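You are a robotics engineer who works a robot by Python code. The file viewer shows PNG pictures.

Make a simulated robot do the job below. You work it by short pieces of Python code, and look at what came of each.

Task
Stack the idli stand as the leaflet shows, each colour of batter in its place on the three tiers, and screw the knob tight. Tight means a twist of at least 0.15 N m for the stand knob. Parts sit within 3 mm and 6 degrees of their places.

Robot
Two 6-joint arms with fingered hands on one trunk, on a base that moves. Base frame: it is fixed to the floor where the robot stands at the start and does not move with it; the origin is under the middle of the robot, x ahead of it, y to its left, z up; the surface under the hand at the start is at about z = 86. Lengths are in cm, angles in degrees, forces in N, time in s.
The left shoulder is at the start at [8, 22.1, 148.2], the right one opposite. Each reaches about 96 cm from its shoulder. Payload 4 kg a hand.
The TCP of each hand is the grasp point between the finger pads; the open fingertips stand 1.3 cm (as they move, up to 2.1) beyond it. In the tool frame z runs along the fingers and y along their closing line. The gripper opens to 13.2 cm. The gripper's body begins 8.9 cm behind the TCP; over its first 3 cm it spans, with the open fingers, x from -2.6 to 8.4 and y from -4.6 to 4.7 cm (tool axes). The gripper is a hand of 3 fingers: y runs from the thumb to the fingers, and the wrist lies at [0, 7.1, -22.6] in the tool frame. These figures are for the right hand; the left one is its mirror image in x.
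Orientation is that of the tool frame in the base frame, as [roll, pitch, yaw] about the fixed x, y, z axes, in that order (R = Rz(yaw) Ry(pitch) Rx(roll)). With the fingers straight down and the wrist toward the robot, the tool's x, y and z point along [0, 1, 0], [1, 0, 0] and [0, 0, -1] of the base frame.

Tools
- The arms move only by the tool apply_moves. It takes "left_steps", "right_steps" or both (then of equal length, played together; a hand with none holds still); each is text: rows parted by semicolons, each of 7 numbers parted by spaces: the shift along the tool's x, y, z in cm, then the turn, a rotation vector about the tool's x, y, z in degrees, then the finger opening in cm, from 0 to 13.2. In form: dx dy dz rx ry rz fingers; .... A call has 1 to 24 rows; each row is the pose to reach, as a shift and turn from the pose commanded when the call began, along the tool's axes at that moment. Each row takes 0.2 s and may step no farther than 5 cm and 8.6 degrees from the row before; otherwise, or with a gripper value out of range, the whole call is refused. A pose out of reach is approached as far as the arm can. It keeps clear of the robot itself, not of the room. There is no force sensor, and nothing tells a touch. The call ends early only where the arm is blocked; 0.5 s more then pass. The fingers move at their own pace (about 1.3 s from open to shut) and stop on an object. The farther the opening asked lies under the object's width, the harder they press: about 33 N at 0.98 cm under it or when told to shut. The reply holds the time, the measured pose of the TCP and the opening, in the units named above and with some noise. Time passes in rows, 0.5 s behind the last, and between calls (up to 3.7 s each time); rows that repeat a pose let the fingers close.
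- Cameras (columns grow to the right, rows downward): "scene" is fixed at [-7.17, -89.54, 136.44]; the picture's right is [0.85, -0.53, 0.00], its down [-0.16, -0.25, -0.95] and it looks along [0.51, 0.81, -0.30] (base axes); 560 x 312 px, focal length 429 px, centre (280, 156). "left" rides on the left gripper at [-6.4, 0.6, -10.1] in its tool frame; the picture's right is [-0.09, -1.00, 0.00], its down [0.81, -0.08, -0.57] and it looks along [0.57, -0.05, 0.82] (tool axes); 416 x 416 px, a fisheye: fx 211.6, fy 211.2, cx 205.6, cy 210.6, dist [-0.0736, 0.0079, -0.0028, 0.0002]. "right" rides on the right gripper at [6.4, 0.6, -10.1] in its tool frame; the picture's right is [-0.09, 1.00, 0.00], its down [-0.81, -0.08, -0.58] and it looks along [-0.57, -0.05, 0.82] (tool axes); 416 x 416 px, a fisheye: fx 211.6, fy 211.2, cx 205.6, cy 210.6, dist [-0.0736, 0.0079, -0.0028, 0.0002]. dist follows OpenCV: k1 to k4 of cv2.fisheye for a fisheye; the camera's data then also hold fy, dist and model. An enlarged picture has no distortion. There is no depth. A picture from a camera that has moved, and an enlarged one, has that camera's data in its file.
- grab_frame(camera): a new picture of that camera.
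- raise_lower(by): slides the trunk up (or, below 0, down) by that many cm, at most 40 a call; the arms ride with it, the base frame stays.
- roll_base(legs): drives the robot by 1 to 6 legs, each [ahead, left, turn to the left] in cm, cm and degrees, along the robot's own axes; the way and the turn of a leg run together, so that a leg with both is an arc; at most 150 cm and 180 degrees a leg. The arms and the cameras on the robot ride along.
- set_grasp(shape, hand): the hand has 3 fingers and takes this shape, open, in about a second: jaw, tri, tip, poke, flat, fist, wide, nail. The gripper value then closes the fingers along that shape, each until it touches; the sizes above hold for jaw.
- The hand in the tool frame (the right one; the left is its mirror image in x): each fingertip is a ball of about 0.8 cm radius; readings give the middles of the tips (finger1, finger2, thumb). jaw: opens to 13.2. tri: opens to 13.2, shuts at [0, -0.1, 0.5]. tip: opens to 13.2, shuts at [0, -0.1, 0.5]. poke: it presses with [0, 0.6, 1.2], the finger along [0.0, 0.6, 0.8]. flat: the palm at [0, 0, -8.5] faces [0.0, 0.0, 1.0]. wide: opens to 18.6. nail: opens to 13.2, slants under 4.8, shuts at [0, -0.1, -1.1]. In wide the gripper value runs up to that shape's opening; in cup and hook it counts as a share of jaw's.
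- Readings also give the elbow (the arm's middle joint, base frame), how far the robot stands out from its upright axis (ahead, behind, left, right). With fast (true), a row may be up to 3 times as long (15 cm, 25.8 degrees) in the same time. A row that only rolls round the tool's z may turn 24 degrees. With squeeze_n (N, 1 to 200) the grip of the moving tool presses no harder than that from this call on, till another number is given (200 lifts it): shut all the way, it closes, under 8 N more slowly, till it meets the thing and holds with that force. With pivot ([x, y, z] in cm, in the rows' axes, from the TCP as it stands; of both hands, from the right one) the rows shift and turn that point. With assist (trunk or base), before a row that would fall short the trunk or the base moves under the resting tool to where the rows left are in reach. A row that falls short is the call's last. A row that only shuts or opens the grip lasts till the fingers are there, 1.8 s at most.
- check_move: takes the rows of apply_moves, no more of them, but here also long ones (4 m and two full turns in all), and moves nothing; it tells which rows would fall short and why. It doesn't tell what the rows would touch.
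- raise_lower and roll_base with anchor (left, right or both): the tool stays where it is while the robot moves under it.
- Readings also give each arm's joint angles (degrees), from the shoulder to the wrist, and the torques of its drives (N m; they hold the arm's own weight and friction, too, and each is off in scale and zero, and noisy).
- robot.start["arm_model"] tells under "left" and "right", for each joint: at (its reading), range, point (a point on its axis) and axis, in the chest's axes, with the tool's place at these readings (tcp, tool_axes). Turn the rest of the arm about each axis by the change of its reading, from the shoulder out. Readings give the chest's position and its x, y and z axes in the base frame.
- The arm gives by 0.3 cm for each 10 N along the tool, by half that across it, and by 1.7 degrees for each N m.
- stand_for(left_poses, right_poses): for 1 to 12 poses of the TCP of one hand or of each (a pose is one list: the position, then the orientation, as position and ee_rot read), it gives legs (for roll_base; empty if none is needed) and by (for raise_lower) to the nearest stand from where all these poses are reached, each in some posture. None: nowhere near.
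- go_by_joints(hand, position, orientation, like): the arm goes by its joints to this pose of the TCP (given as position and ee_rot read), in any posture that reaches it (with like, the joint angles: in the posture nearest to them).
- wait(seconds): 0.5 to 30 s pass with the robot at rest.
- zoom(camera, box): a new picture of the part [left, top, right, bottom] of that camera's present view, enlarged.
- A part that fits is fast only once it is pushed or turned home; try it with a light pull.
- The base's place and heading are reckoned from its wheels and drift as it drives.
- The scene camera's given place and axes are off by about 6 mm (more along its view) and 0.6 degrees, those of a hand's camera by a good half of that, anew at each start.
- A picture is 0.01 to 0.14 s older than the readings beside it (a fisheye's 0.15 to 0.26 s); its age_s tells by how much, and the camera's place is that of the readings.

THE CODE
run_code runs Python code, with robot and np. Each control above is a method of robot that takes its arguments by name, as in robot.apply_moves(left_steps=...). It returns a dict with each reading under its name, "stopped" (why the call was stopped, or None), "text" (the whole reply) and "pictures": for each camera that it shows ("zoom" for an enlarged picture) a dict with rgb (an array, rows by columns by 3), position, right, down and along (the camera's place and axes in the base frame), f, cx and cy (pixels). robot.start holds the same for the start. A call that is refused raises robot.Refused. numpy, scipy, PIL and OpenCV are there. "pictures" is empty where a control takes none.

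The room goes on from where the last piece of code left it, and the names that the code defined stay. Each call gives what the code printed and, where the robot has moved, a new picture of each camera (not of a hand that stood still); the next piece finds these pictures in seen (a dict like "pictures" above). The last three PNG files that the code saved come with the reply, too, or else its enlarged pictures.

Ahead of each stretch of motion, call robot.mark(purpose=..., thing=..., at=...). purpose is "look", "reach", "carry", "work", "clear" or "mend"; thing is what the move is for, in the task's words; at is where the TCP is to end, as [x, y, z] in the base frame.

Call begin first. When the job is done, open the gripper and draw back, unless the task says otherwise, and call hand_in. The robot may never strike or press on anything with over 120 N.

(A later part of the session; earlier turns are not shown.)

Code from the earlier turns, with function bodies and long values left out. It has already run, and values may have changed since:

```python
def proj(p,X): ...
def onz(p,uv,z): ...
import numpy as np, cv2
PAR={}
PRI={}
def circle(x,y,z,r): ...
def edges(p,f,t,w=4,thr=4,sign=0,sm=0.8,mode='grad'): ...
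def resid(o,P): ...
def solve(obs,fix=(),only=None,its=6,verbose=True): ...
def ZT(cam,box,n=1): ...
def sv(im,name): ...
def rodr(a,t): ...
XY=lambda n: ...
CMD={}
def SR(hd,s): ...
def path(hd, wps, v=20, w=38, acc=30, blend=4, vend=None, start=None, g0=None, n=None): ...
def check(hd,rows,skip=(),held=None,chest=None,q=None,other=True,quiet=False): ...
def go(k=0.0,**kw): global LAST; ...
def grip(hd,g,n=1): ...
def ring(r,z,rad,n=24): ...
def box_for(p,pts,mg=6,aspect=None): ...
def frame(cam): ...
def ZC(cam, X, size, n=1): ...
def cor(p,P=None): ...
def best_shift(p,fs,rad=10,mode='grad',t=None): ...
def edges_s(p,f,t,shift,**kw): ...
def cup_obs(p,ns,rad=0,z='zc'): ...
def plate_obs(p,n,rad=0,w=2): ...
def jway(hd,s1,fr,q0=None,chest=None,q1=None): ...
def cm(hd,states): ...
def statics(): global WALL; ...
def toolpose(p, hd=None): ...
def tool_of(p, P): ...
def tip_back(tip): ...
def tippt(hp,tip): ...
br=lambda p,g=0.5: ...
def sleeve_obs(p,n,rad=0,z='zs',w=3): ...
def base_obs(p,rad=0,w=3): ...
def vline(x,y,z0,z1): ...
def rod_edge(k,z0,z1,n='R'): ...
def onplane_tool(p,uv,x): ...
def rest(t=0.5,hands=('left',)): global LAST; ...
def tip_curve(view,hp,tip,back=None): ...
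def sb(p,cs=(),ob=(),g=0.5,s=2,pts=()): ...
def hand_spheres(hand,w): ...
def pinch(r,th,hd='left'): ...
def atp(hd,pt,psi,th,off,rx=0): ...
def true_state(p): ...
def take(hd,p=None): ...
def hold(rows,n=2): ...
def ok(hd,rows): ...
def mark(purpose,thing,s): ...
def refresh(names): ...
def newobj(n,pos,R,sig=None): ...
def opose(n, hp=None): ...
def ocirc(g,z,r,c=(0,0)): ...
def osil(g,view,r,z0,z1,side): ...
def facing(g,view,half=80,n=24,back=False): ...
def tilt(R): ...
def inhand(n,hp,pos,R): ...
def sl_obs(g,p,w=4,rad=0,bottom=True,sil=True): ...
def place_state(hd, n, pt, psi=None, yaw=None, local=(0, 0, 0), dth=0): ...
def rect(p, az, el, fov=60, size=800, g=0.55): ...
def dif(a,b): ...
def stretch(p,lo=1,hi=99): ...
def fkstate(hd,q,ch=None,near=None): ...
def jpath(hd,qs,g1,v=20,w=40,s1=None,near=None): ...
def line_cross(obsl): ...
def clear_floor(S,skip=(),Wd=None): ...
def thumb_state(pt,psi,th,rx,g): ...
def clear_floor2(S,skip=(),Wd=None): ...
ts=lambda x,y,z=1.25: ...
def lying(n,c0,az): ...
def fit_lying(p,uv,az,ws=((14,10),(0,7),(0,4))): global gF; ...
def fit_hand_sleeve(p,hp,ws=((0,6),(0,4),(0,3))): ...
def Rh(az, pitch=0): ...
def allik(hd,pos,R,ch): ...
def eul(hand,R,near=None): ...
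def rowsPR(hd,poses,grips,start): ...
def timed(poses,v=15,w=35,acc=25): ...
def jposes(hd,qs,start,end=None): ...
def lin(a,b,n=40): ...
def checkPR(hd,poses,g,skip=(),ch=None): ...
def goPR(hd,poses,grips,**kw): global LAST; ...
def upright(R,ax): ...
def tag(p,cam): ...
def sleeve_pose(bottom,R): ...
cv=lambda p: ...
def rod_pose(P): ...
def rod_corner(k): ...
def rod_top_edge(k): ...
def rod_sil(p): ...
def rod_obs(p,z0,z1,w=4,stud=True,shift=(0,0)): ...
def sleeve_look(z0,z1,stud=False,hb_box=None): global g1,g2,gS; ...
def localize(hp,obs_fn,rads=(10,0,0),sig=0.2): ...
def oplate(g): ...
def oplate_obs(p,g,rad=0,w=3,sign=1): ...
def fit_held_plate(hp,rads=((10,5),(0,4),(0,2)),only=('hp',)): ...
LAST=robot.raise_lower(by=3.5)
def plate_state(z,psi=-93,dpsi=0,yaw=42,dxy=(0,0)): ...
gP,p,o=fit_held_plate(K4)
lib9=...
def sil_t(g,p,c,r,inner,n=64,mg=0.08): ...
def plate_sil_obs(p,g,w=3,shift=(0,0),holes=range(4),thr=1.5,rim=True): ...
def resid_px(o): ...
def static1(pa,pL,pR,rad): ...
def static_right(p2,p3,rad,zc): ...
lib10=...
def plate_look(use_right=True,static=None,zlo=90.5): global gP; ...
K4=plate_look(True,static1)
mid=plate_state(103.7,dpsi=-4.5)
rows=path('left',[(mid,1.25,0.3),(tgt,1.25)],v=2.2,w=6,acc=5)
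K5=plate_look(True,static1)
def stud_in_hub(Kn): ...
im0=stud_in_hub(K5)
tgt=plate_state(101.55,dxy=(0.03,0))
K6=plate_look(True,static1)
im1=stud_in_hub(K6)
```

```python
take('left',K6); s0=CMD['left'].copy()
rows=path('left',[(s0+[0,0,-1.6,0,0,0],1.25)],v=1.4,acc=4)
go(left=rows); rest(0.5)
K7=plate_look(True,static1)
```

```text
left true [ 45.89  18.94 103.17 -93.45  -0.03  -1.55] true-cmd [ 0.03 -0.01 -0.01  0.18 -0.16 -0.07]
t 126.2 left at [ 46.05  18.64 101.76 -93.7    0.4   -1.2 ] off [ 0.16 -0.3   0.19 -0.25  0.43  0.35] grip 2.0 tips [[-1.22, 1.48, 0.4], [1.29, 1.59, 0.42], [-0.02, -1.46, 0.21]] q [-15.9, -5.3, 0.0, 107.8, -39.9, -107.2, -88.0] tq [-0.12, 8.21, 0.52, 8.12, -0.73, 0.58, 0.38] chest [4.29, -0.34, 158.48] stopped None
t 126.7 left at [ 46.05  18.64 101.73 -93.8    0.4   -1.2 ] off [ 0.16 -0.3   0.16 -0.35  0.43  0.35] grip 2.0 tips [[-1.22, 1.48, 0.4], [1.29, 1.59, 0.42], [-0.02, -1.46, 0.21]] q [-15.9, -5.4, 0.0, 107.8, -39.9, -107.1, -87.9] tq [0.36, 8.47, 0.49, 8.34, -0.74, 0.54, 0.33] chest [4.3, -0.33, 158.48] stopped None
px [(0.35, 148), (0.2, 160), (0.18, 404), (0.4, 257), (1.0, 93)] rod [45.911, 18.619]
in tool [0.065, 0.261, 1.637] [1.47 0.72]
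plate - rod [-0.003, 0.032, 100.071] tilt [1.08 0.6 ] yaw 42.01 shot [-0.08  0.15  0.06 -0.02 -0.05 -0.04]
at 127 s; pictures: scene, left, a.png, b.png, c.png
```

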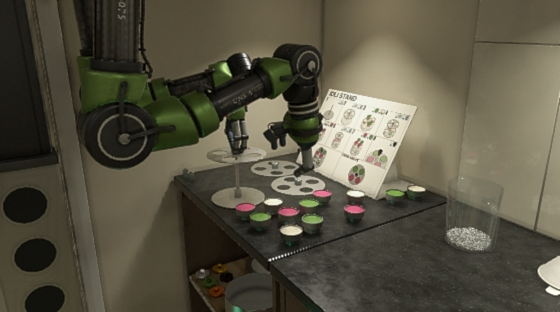

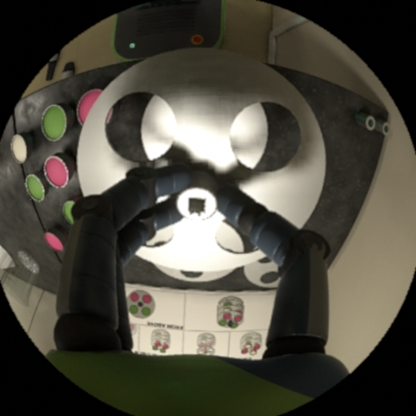

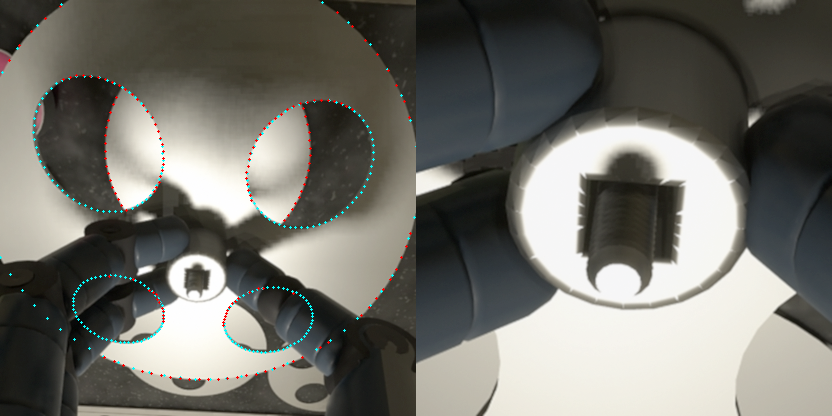

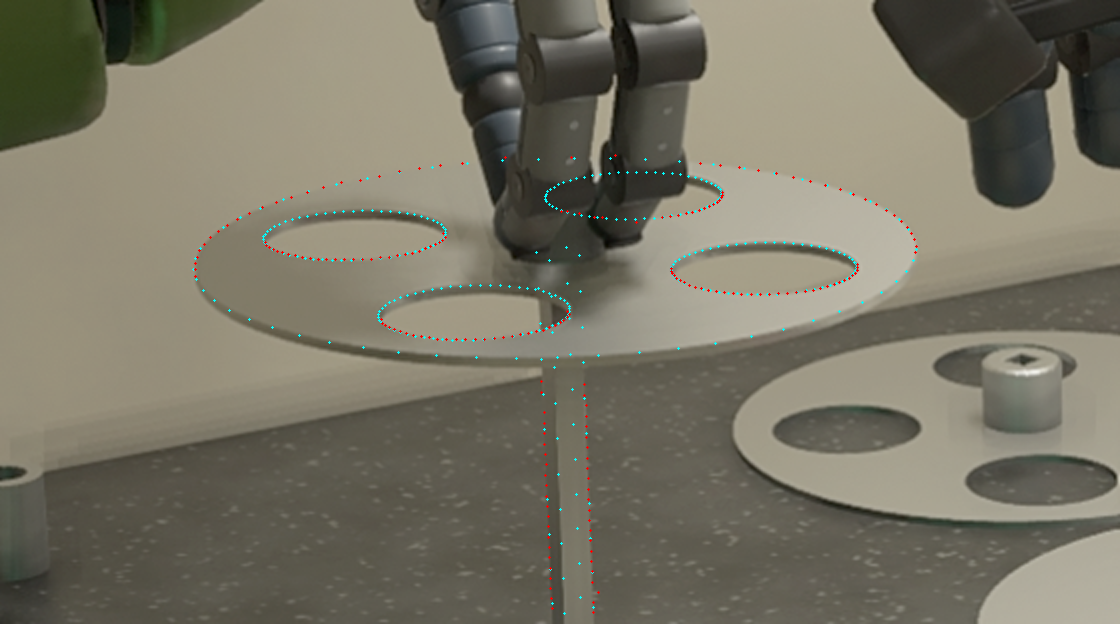

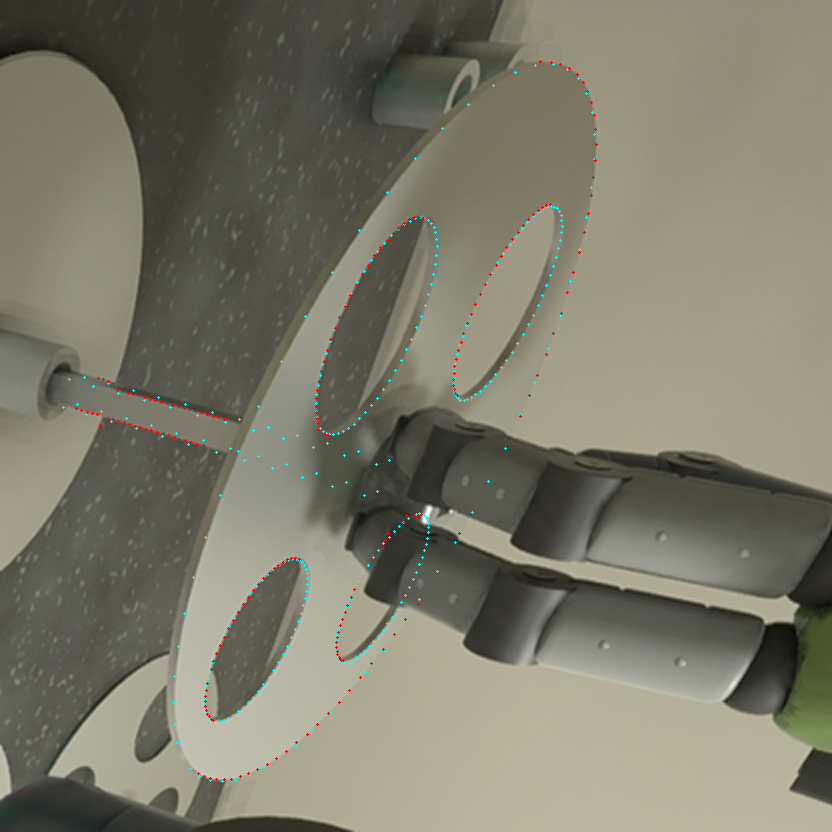

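```python
import inspect
import dis,io,contextlib
def ds(f):
    s=io.StringIO()
    with contextlib.redirect_stdout(s): dis.dis(f,depth=0)
    out=[]
    for l in s.getvalue().splitlines():
        t=l.split()
        if not t: continue
        if '(' in l and any(k in l for k in ['LOAD_','STORE_','BINARY_OP','COMPARE']): out.append(('='if 'STORE' in l else '')+l[l.index('(')+1:l.rindex(')')].replace('NULL + ','').replace('NULL|self + ','.'))
        elif 'CALL' in l and 'PRECALL' not in l: out.append('()')
    return ' '.join(out)
for n in ['go','take','true_state','hold','place_state','inhand','opose','sync','frame','at','atp','pinch','Rg','localize']:
    print(n,':',ds(globals()[n]),'\n')
K8=plate_look()
```

```text
go : ('left', 'right') hd =hd, hd kw hd np array + NULL|self kw pop + NULL|self hd () () =hs =hd max + NULL <code object <genexpr> at 0x7fcd78202c30, file "<string>", line 76> hs values + NULL|self () () () =N hs =hd np r_ hs, hd np repeat + NULL|self hs, hd -1 None N len + NULL hs, hd () - 0 () hs, hd range + NULL 0 N 24 () =i robot apply_moves () hs items + NULL|self () hd v =hd, v hd '_steps' + fmt + NULL hd, v i, i 24 + () =v =hd kw () =r, r =LAST LOG append + NULL|self r () hs items + NULL|self () =hd, v v, i i 24 + -1 None 6 copy + NULL|self () CMD hd float + NULL v, i i 24 + -1 6 () GRIP hd report + NULL r, hd () r 'stopped' print + NULL r 'text' () RuntimeError + NULL 'stopped' () k sync + NULL r tuple + NULL hs () k () r =hd =v =hd 

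take : p frame + NULL hd () =p true_state + NULL p () =s print + NULL hd 'true' s round + NULL|self 2 () 'true-cmd' s CMD hd - round + NULL|self 2 () () s CMD hd p 

true_state : tool_of + NULL p PAR () =pos, R np r_ pos eul + NULL p 'cam' R CMD p 'cam' 3 () 

hold : np r_ rows np repeat + NULL|self rows -1 None n 0 () 

place_state : opose + NULL n () PAR () =o, R R None None 2 =a least_squares + NULL a hd <code object <lambda> at 0x7fcd78203430, file "code34", line 13> 0 0 () x =x yaw Rg + NULL hd 0 x () () R None None 0 @ =e, yaw np degrees + NULL|self np arctan2 + NULL|self e 1 e 0 () () - =p0, p0 90 round + NULL psi, p0 - 90 / () * + =psi Rg + NULL hd psi, x 0 dth + x 1 () =Rt np r_ np array + NULL|self pt float () Rt, o R np array + NULL|self local float () @ + @ - psi, x 0 dth + x 1 

inhand : tool_of + NULL hp PAR () =p, Rt newobj + NULL n, Rt T np array + NULL|self pos () p - @ Rt T R @ () opose + NULL n, hp () 

opose : hp n <code object g at 0x5585e5bb9320, file "<string>", line 9> =g g 

sync : hands =hd pose + NULL r, hd () =p, R np r_ p eul + NULL hd, R hd CMD CMD hd 3 None () =s hd CMD s CMD hd k, s CMD hd - * + CMD hd 

frame : tag + NULL robot grab_frame + NULL|self cam ('camera',) () 'pictures' cam cam () 

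at : np r_ np array + NULL|self pt float () tip Rg + NULL hd, psi th, rx () None None 2 * - psi, th rx 

atp : np r_ np array + NULL|self pt float () Rg + NULL hd, psi th, rx () off @ - psi, th rx 

pinch : np sqrt + NULL|self r 0.83 + 2 ** 1.2 np cos + NULL|self np radians + NULL|self th () () * 2 ** - () =a, r 0.92 + =b np array + NULL|self 0.02 b, a - hd 'left' bool(==) 0.14 0.09 - 2 / 0.49 () 

Rg : np cos + NULL|self np radians + NULL|self psi () () np sin + NULL|self np radians + NULL|self psi () () =s, c np array + NULL|self s c 0 c, s 0 (0, 0, -1.0) () T =R hand 'right' bool(==) -1 1 =sg R rodr + NULL np array + NULL|self (0, 1.0, 0) () np radians + NULL|self sg, th * () () @ rodr + NULL np array + NULL|self (1.0, 0, 0) () np radians + NULL|self rx () () @ 

localize : hp 'shot' =s range + NULL 3 () =i 0 sig PRI s '_p' i (0, 0.1) PRI s '_r' i rads =rad obs_fn rad () =o solve + NULL o, s '_' + rad 0 == False ('only', 'verbose') () =sd np concatenate + NULL|self o x =x, x resid + NULL x PAR () x 'sig' * =x () =r_ print + NULL 'localized' s 'median px %.2f n %d' np median + NULL|self np abs + NULL|self r_ () () len + NULL r_ () % np array + NULL|self 'pr' k i =k range + NULL 3 () =i PAR s '_' k i =i =k () () o =x =i =k 

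px [(0.32, 147), (0.21, 161), (0.28, 255), (1.08, 92)] rod [45.899, 18.6]
in tool [0.063, 0.261, 1.642] [1.35 0.72]
plate - rod [-0.076, -0.123, 100.129] tilt [1.13 0.65] yaw 42.07 shot [-0.25  0.15 -0.04  0.16 -0.05 -0.1 ]
at 127 s; pictures: a.png, b.png, c.png
```

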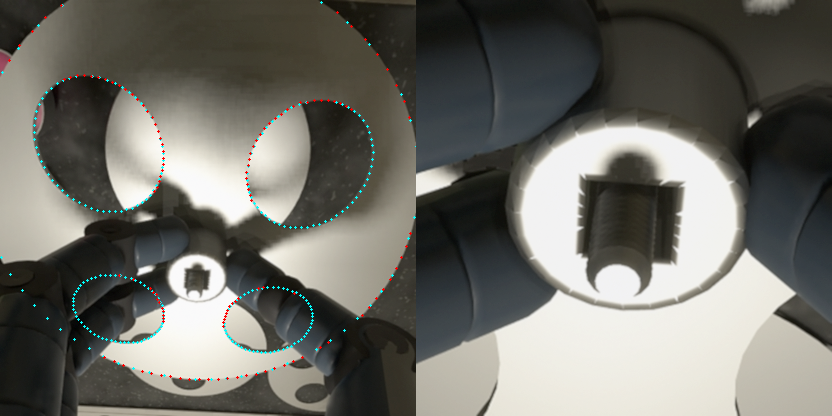

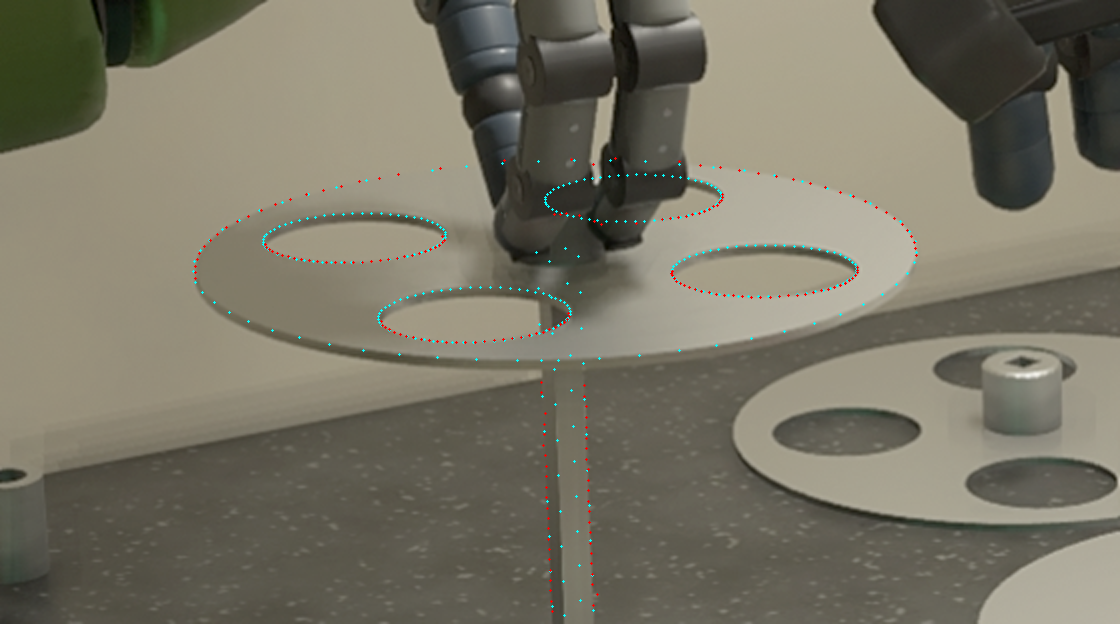

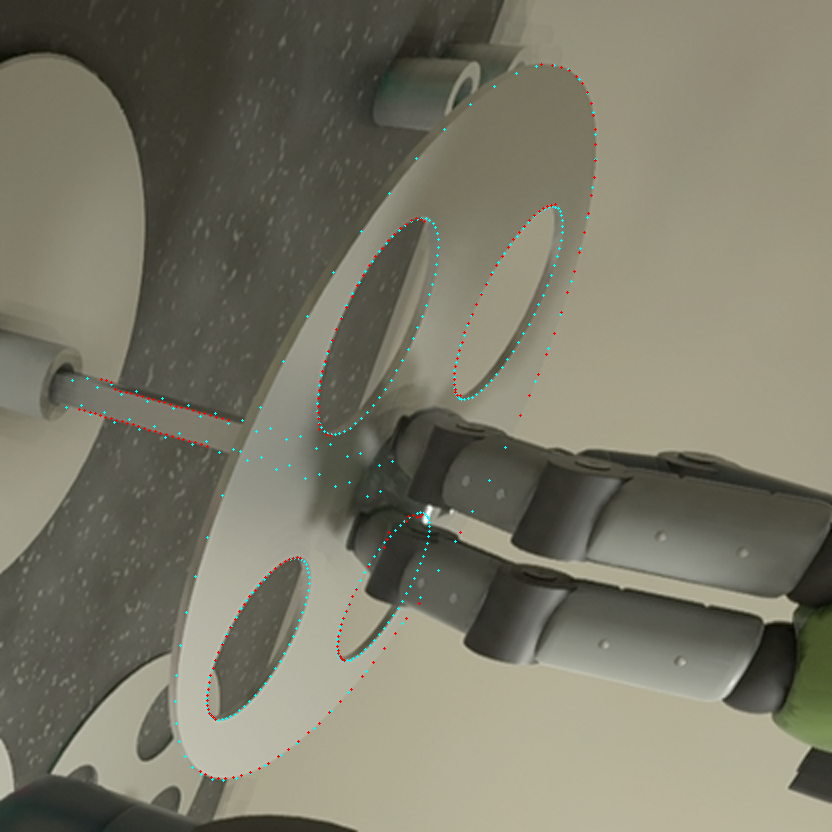

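```python
take('left',K7)
s0=CMD['left'].copy()
s1=s0.copy(); s1[0]-=0.08; s1[2]-=5.6
rows=path('left',[(s1,1.25)],v=5,acc=10)
print(rows.round(2))
ok('left',rows)
mark('carry','first plate',s1)
r=go(left=rows)
rest()
print(LAST['left_joint torques'],LAST['left_fingertips'])
K9=plate_look(zlo=90.0)
```

```text
left true [ 45.77  18.78 101.76 -93.47   0.26  -1.44] true-cmd [-0.12 -0.15  0.19 -0.03  0.29  0.11]
[[ 45.77  18.78 101.49 -93.47   0.26  -1.44   1.25]
 [ 45.76  18.78 100.85 -93.47   0.26  -1.44   1.25]
 [ 45.74  18.78  99.92 -93.47   0.26  -1.44   1.25]
 [ 45.73  18.78  98.96 -93.47   0.26  -1.44   1.25]
 [ 45.72  18.78  98.01 -93.47   0.26  -1.44   1.25]
 [ 45.7   18.78  97.08 -93.47   0.26  -1.44   1.25]
 [ 45.7   18.78  96.44 -93.47   0.26  -1.44   1.25]
 [ 45.69  18.78  96.16 -93.47   0.26  -1.44   1.25]]
t 128.8 left at [ 46.11  18.55  95.87 -93.9    0.5   -1.2 ] off [ 0.42 -0.23 -0.29 -0.43  0.24  0.24] grip 1.99 tips [[-1.22, 1.48, 0.4], [1.29, 1.59, 0.42], [-0.02, -1.46, 0.21]] q [-16.1, -5.5, 0.0, 98.4, -38.4, -99.9, -81.6] tq [-0.36, 8.68, 0.55, 8.85, -0.45, 0.55, 0.35] chest [4.18, -0.17, 158.4] stopped None
t 129.3 left at [ 46.1   18.58  95.88 -93.9    0.5   -1.2 ] off [ 0.41 -0.2  -0.28 -0.43  0.24  0.24] grip 1.99 tips [[-1.22, 1.48, 0.4], [1.17, 1.66, 0.39], [-0.02, -1.46, 0.21]] q [-16.0, -5.6, 0.0, 98.5, -38.4, -99.8, -81.6] tq [-0.05, 8.33, 0.62, 9.04, -0.72, 0.26, 0.25] chest [4.19, -0.21, 158.4] stopped None
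[-0.05, 8.33, 0.62, 9.04, -0.72, 0.26, 0.25] [[-1.22, 1.48, 0.4], [1.17, 1.66, 0.39], [-0.02, -1.46, 0.21]]
px [(0.27, 131), (0.11, 167), (0.16, 250), (0.11, 41)] rod [45.884, 18.59]
in tool [0.1, 0.257, 1.646] [0.34 1.33]
plate - rod [0.098, 0.131, 94.299] tilt [0.02 0.04] yaw 42.42 shot [-0.01  0.21  0.11  0.14 -0.01 -0.06]
at 129 s; pictures: scene, left, a.png, b.png, c.png
```

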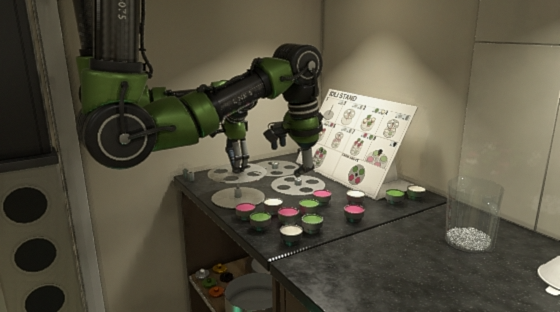

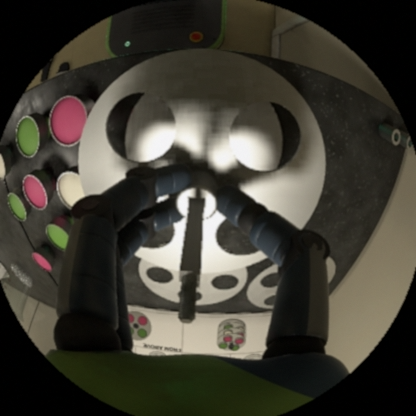

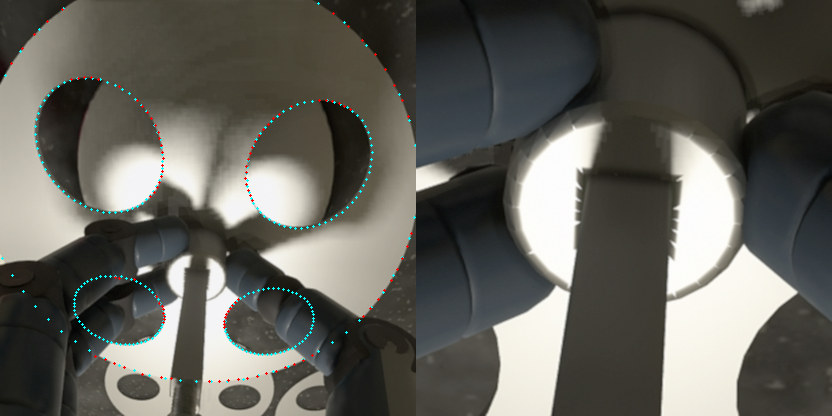

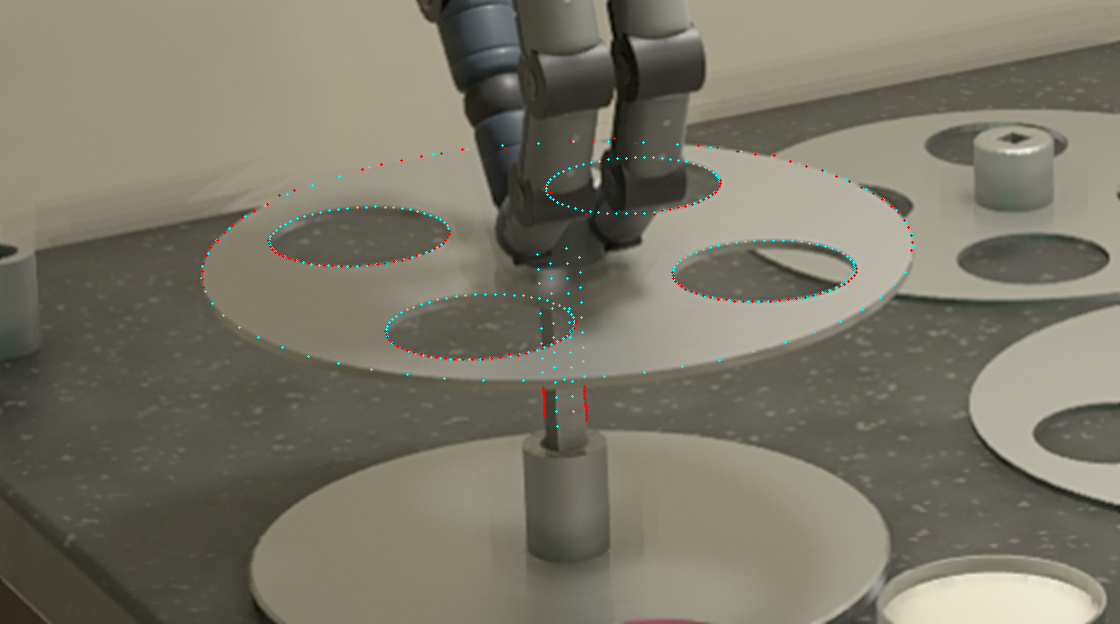

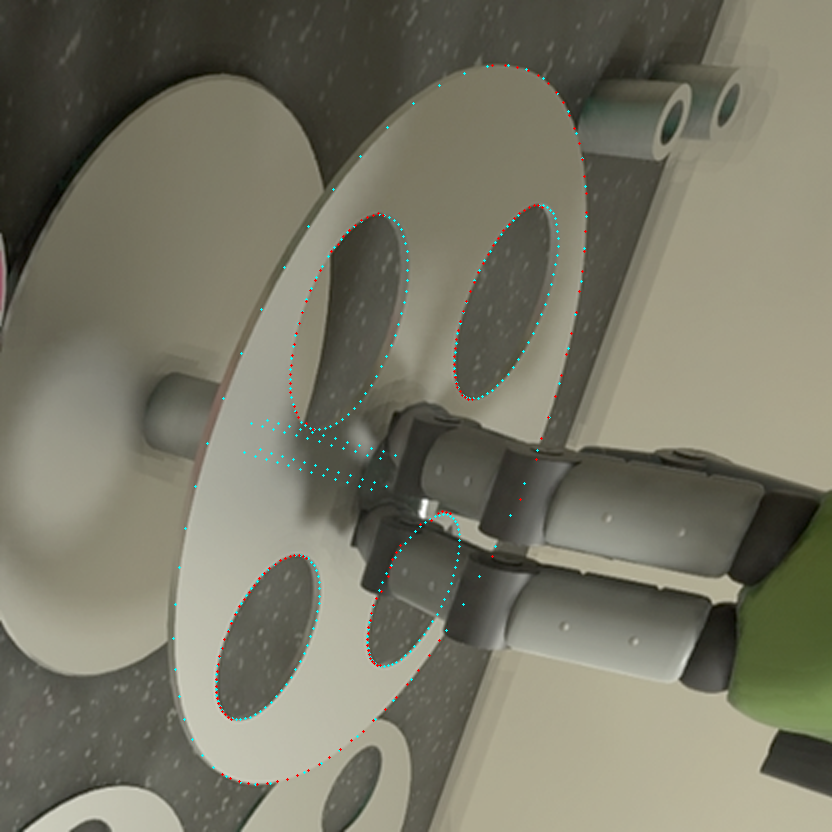

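```python
take('left',K9)
s0=CMD['left'].copy()
off=np.array([0.08,0.26,0.3])
P0=s0[:3]+SR('left',s0)[1]@off if isinstance(SR('left',s0),tuple) else s0[:3]+SR('left',s0)@off
print(P0)
ths=np.array([1.2,4,8,12,16,19,20.3]); dz=np.array([0.02,0.08,0.2,0.35,0.5,0.6,0.65])
rows=np.array([np.r_[atp('left',P0-[0.03,0.03,0]*np.array(min(1,d*3))-[0,0,d],s0[3],t,off,s0[5]),1.25] for t,d in zip(ths,dz)])
print(rows.round(2))
end=rows[-1].copy(); end[2]-=4.3
ok('left',np.r_[rows,[end]])
check('left',np.r_[rows,[end]],skip=('rod','sl','base'))
```

```text
left true [ 45.89  19.02  95.94 -93.5    0.32  -1.36] true-cmd [ 0.2   0.24 -0.23 -0.03  0.06  0.07]
[45.96 18.75 95.64]
[[ 45.88  19.02  95.92 -93.5    1.2   -1.36   1.25]
 [ 45.87  19.02  95.85 -93.5    4.    -1.36   1.25]
 [ 45.83  19.01  95.72 -93.5    8.    -1.36   1.25]
 [ 45.8   19.    95.57 -93.5   12.    -1.36   1.25]
 [ 45.79  19.    95.4  -93.5   16.    -1.36   1.25]
 [ 45.77  19.    95.3  -93.5   19.    -1.36   1.25]
 [ 45.77  19.    95.24 -93.5   20.3   -1.36   1.25]]
left 8 rows; ik err 0.00; joint margin 15.7 (0.0, 'j6') dq/row 9 q [-19. -15.  97. -43. -79. -59.] [('table', (3.18, 7.0)), ('p1', (7.15, 7.0)), ('c1', (8.62, 7.0)), ('A', (11.41, 7.0)), ('g1', (13.6, 7.0))]
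at 129 s; pictures: scene
```

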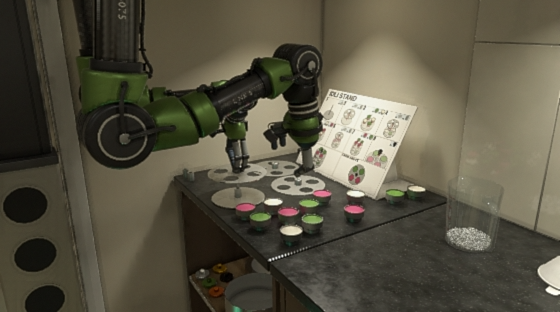

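```python
mark('carry','first plate',rows[-1])
r=go(left=rows,squeeze_n=8)
rest()
print(LAST['left_joint torques'],LAST['left_fingertips'])
pL=frame('left'); ps=ZC('scene',np.r_[XY('R'),97],22); pR=ZC('right',np.r_[XY('R'),97],22)
sv(sb(pL,g=0.6,s=2),'a.png'); sv(sb(ps,g=0.7,s=1),'b.png'); sv(sb(pR,g=0.7,s=1),'c.png')
```

```text
t 131.3 left at [ 45.79  18.58  95.37 -93.8   20.2   -1.4 ] off [ 0.02 -0.42  0.13 -0.3  -0.1  -0.04] grip 1.85 tips [[-1.22, 1.48, 0.4], [1.17, 1.66, 0.39], [-0.01, -1.69, 0.42]] q [-19.5, -16.9, 0.0, 105.3, -42.7, -83.8, -63.7] tq [0.34, 5.13, 0.59, 8.36, -0.64, 0.38, 0.28] chest [4.16, -0.14, 158.39] stopped None
t 131.8 left at [ 45.79  18.59  95.37 -93.9   20.2   -1.4 ] off [ 0.02 -0.41  0.13 -0.4  -0.1  -0.04] grip 1.86 tips [[-1.22, 1.48, 0.4], [1.17, 1.66, 0.39], [-0.01, -1.69, 0.42]] q [-19.4, -16.9, 0.0, 105.3, -42.6, -83.9, -63.8] tq [0.08, 5.6, 0.6, 8.58, -0.77, 0.46, 0.38] chest [4.19, -0.12, 158.39] stopped None
[0.08, 5.6, 0.6, 8.58, -0.77, 0.46, 0.38] [[-1.22, 1.48, 0.4], [1.17, 1.66, 0.39], [-0.01, -1.69, 0.42]]
at 132 s; pictures: scene, left, a.png, b.png, c.png
```

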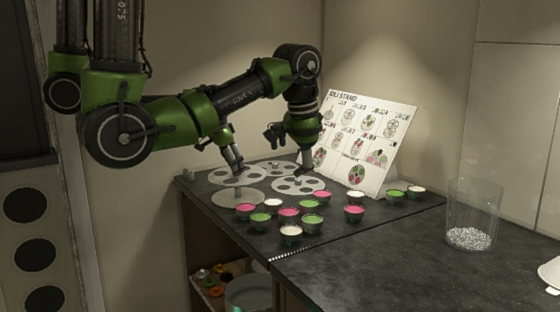

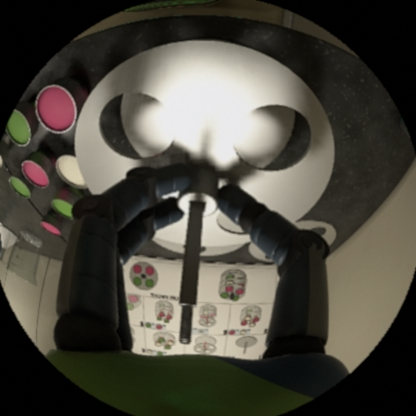

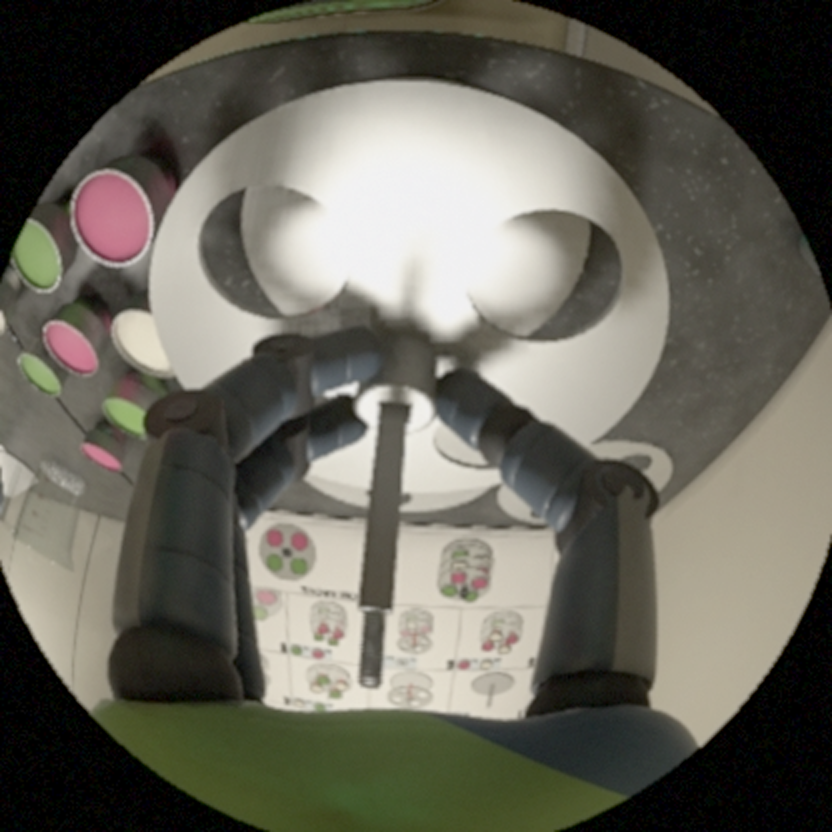

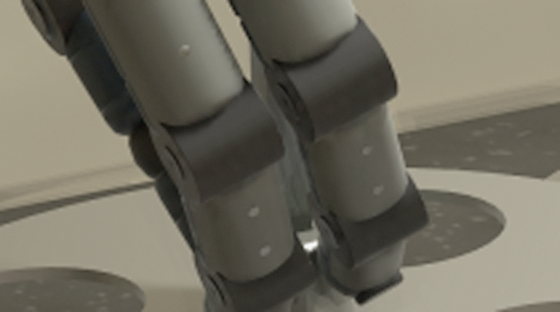

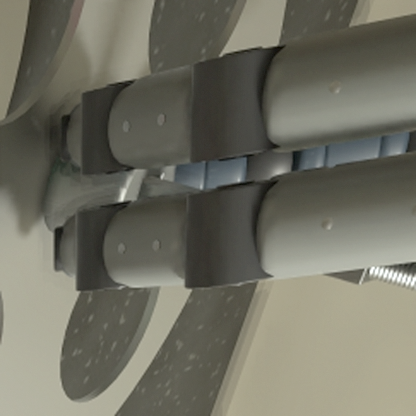

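```python
Rz=lambda a:rodr(np.array([0,0,np.radians(a)]))
inhand('hp',pL,np.r_[XY('R'),93.6],Rz(42.3))
K10=plate_look(zlo=90.0)
```

```text
Traceback (most recent call last):
  File "code94", line 2, in <module>
    inhand('hp',pL,np.r_[XY('R'),93.6],Rz(42.3))
                                       ~~^^^^^^
  File "code94", line 1, in <lambda>
    Rz=lambda a:rodr(np.array([0,0,np.radians(a)]))
                ~~~~^^^^^^^^^^^^^^^^^^^^^^^^^^^^^^^
TypeError: rodr() missing 1 required positional argument: 't'
at 132 s; pictures: none, as the robot has not moved
```

```python
Rz=lambda a:rodr(np.array([0,0,1.]),np.radians(a))
inhand('hp',pL,np.r_[XY('R'),93.6],Rz(42.3))
K10=plate_look(zlo=90.0)
```

```text
px [(0.48, 100), (0.15, 169), (0.16, 251), (0.1, 15)] rod [45.905, 18.563]
in tool [-0.247, 0.187, 1.679] [18.39  1.28]
plate - rod [0.076, 0.179, 93.636] tilt [-1.92  0.17] yaw 42.15 shot [ 0.08  0.01  0.22 -0.15 -0.09  0.32]
at 132 s; pictures: a.png, b.png, c.png
```

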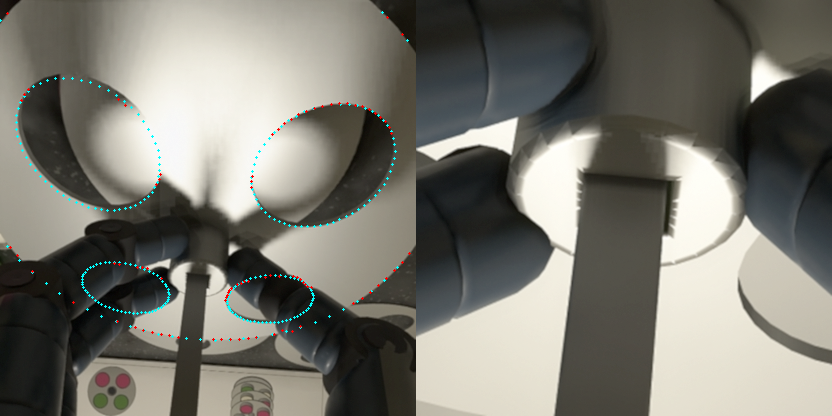

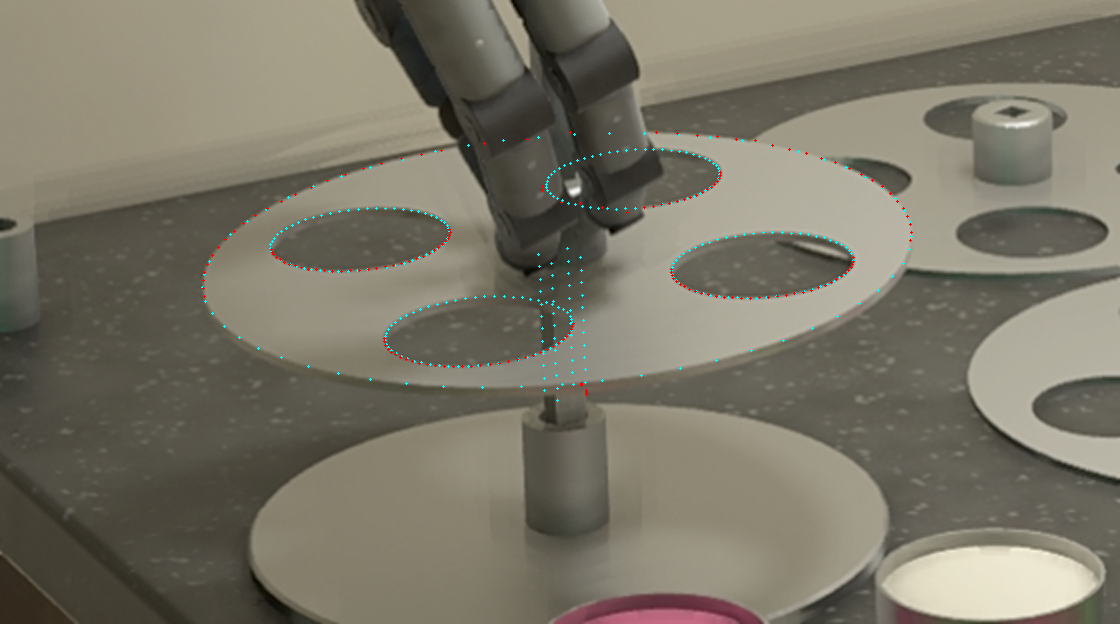

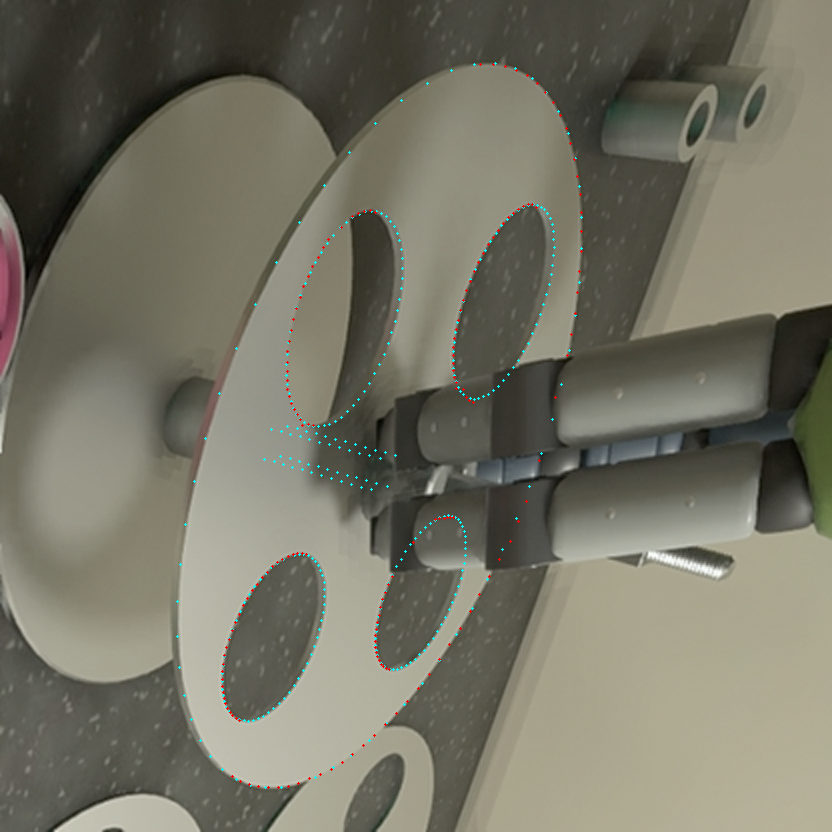

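```python
take('left',K10)
s0=CMD['left'].copy()
P0=s0[:3]+SR('left',s0)@off
sA=atp('left',P0+[0.0,-0.02,-0.9],s0[3],s0[4]-1.2,off,s0[5])
sB=atp('left',P0+[0.0,-0.02,-4.13],s0[3],s0[4]-1.2,off,s0[5])
rows=path('left',[(sA,1.25,0.3),(sB,1.25)],v=4,acc=8)
print(rows.round(2)); ok('left',rows)
mark('carry','first plate',sB)
r=go(left=rows)
rest()
pL=frame('left')
K11=plate_look(zlo=90.0,use_right=False)
```

```text
left true [ 45.65  18.99  95.29 -93.93  20.32  -1.39] true-cmd [-0.12 -0.01  0.05 -0.43  0.02 -0.02]
[[ 45.65  18.99  95.08 -93.93  20.04  -1.39   1.25]
 [ 45.65  18.98  94.62 -93.93  19.42  -1.39   1.25]
 [ 45.65  18.97  93.94 -93.93  19.12  -1.39   1.25]
 [ 45.65  18.97  93.23 -93.93  19.12  -1.39   1.25]
 [ 45.65  18.97  92.52 -93.93  19.12  -1.39   1.25]
 [ 45.65  18.97  91.84 -93.93  19.12  -1.39   1.25]
 [ 45.65  18.97  91.38 -93.93  19.12  -1.39   1.25]
 [ 45.65  18.97  91.17 -93.93  19.12  -1.39   1.25]]
t 133.7 left at [ 45.92  18.51  91.4  -93.9   18.9   -1.6 ] off [ 0.27 -0.46  0.23  0.03 -0.22 -0.21] grip 1.86 tips [[-1.14, 1.53, 0.39], [1.17, 1.66, 0.39], [0.02, -1.58, 0.27]] q [-19.3, -15.0, 0.0, 97.2, -42.7, -80.0, -60.5] tq [-0.11, 5.35, 0.56, 7.66, -0.51, 0.44, 0.28] chest [4.19, -0.12, 158.4] stopped None
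t 134.2 left at [ 45.92  18.51  91.39 -93.9   18.9   -1.6 ] off [ 0.27 -0.46  0.22  0.03 -0.22 -0.21] grip 1.85 tips [[-1.14, 1.53, 0.39], [1.17, 1.66, 0.39], [0.02, -1.58, 0.27]] q [-19.2, -15.0, 0.0, 97.2, -42.7, -79.9, -60.5] tq [0.05, 4.6, 0.52, 7.9, -0.41, 0.37, 0.24] chest [4.19, -0.12, 158.39] stopped None
px [(0.32, 129), (0.11, 174)] rod [45.905, 18.563]
in tool [-0.245, 0.176, 1.74] [17.19  1.85]
plate - rod [0.028, 0.038, 89.596] tilt [-1.61 -0.25] yaw 42.09 shot [-0.06  0.08  0.13  0.07  0.01  0.07]
at 134 s; pictures: scene, left, a.png, b.png
```

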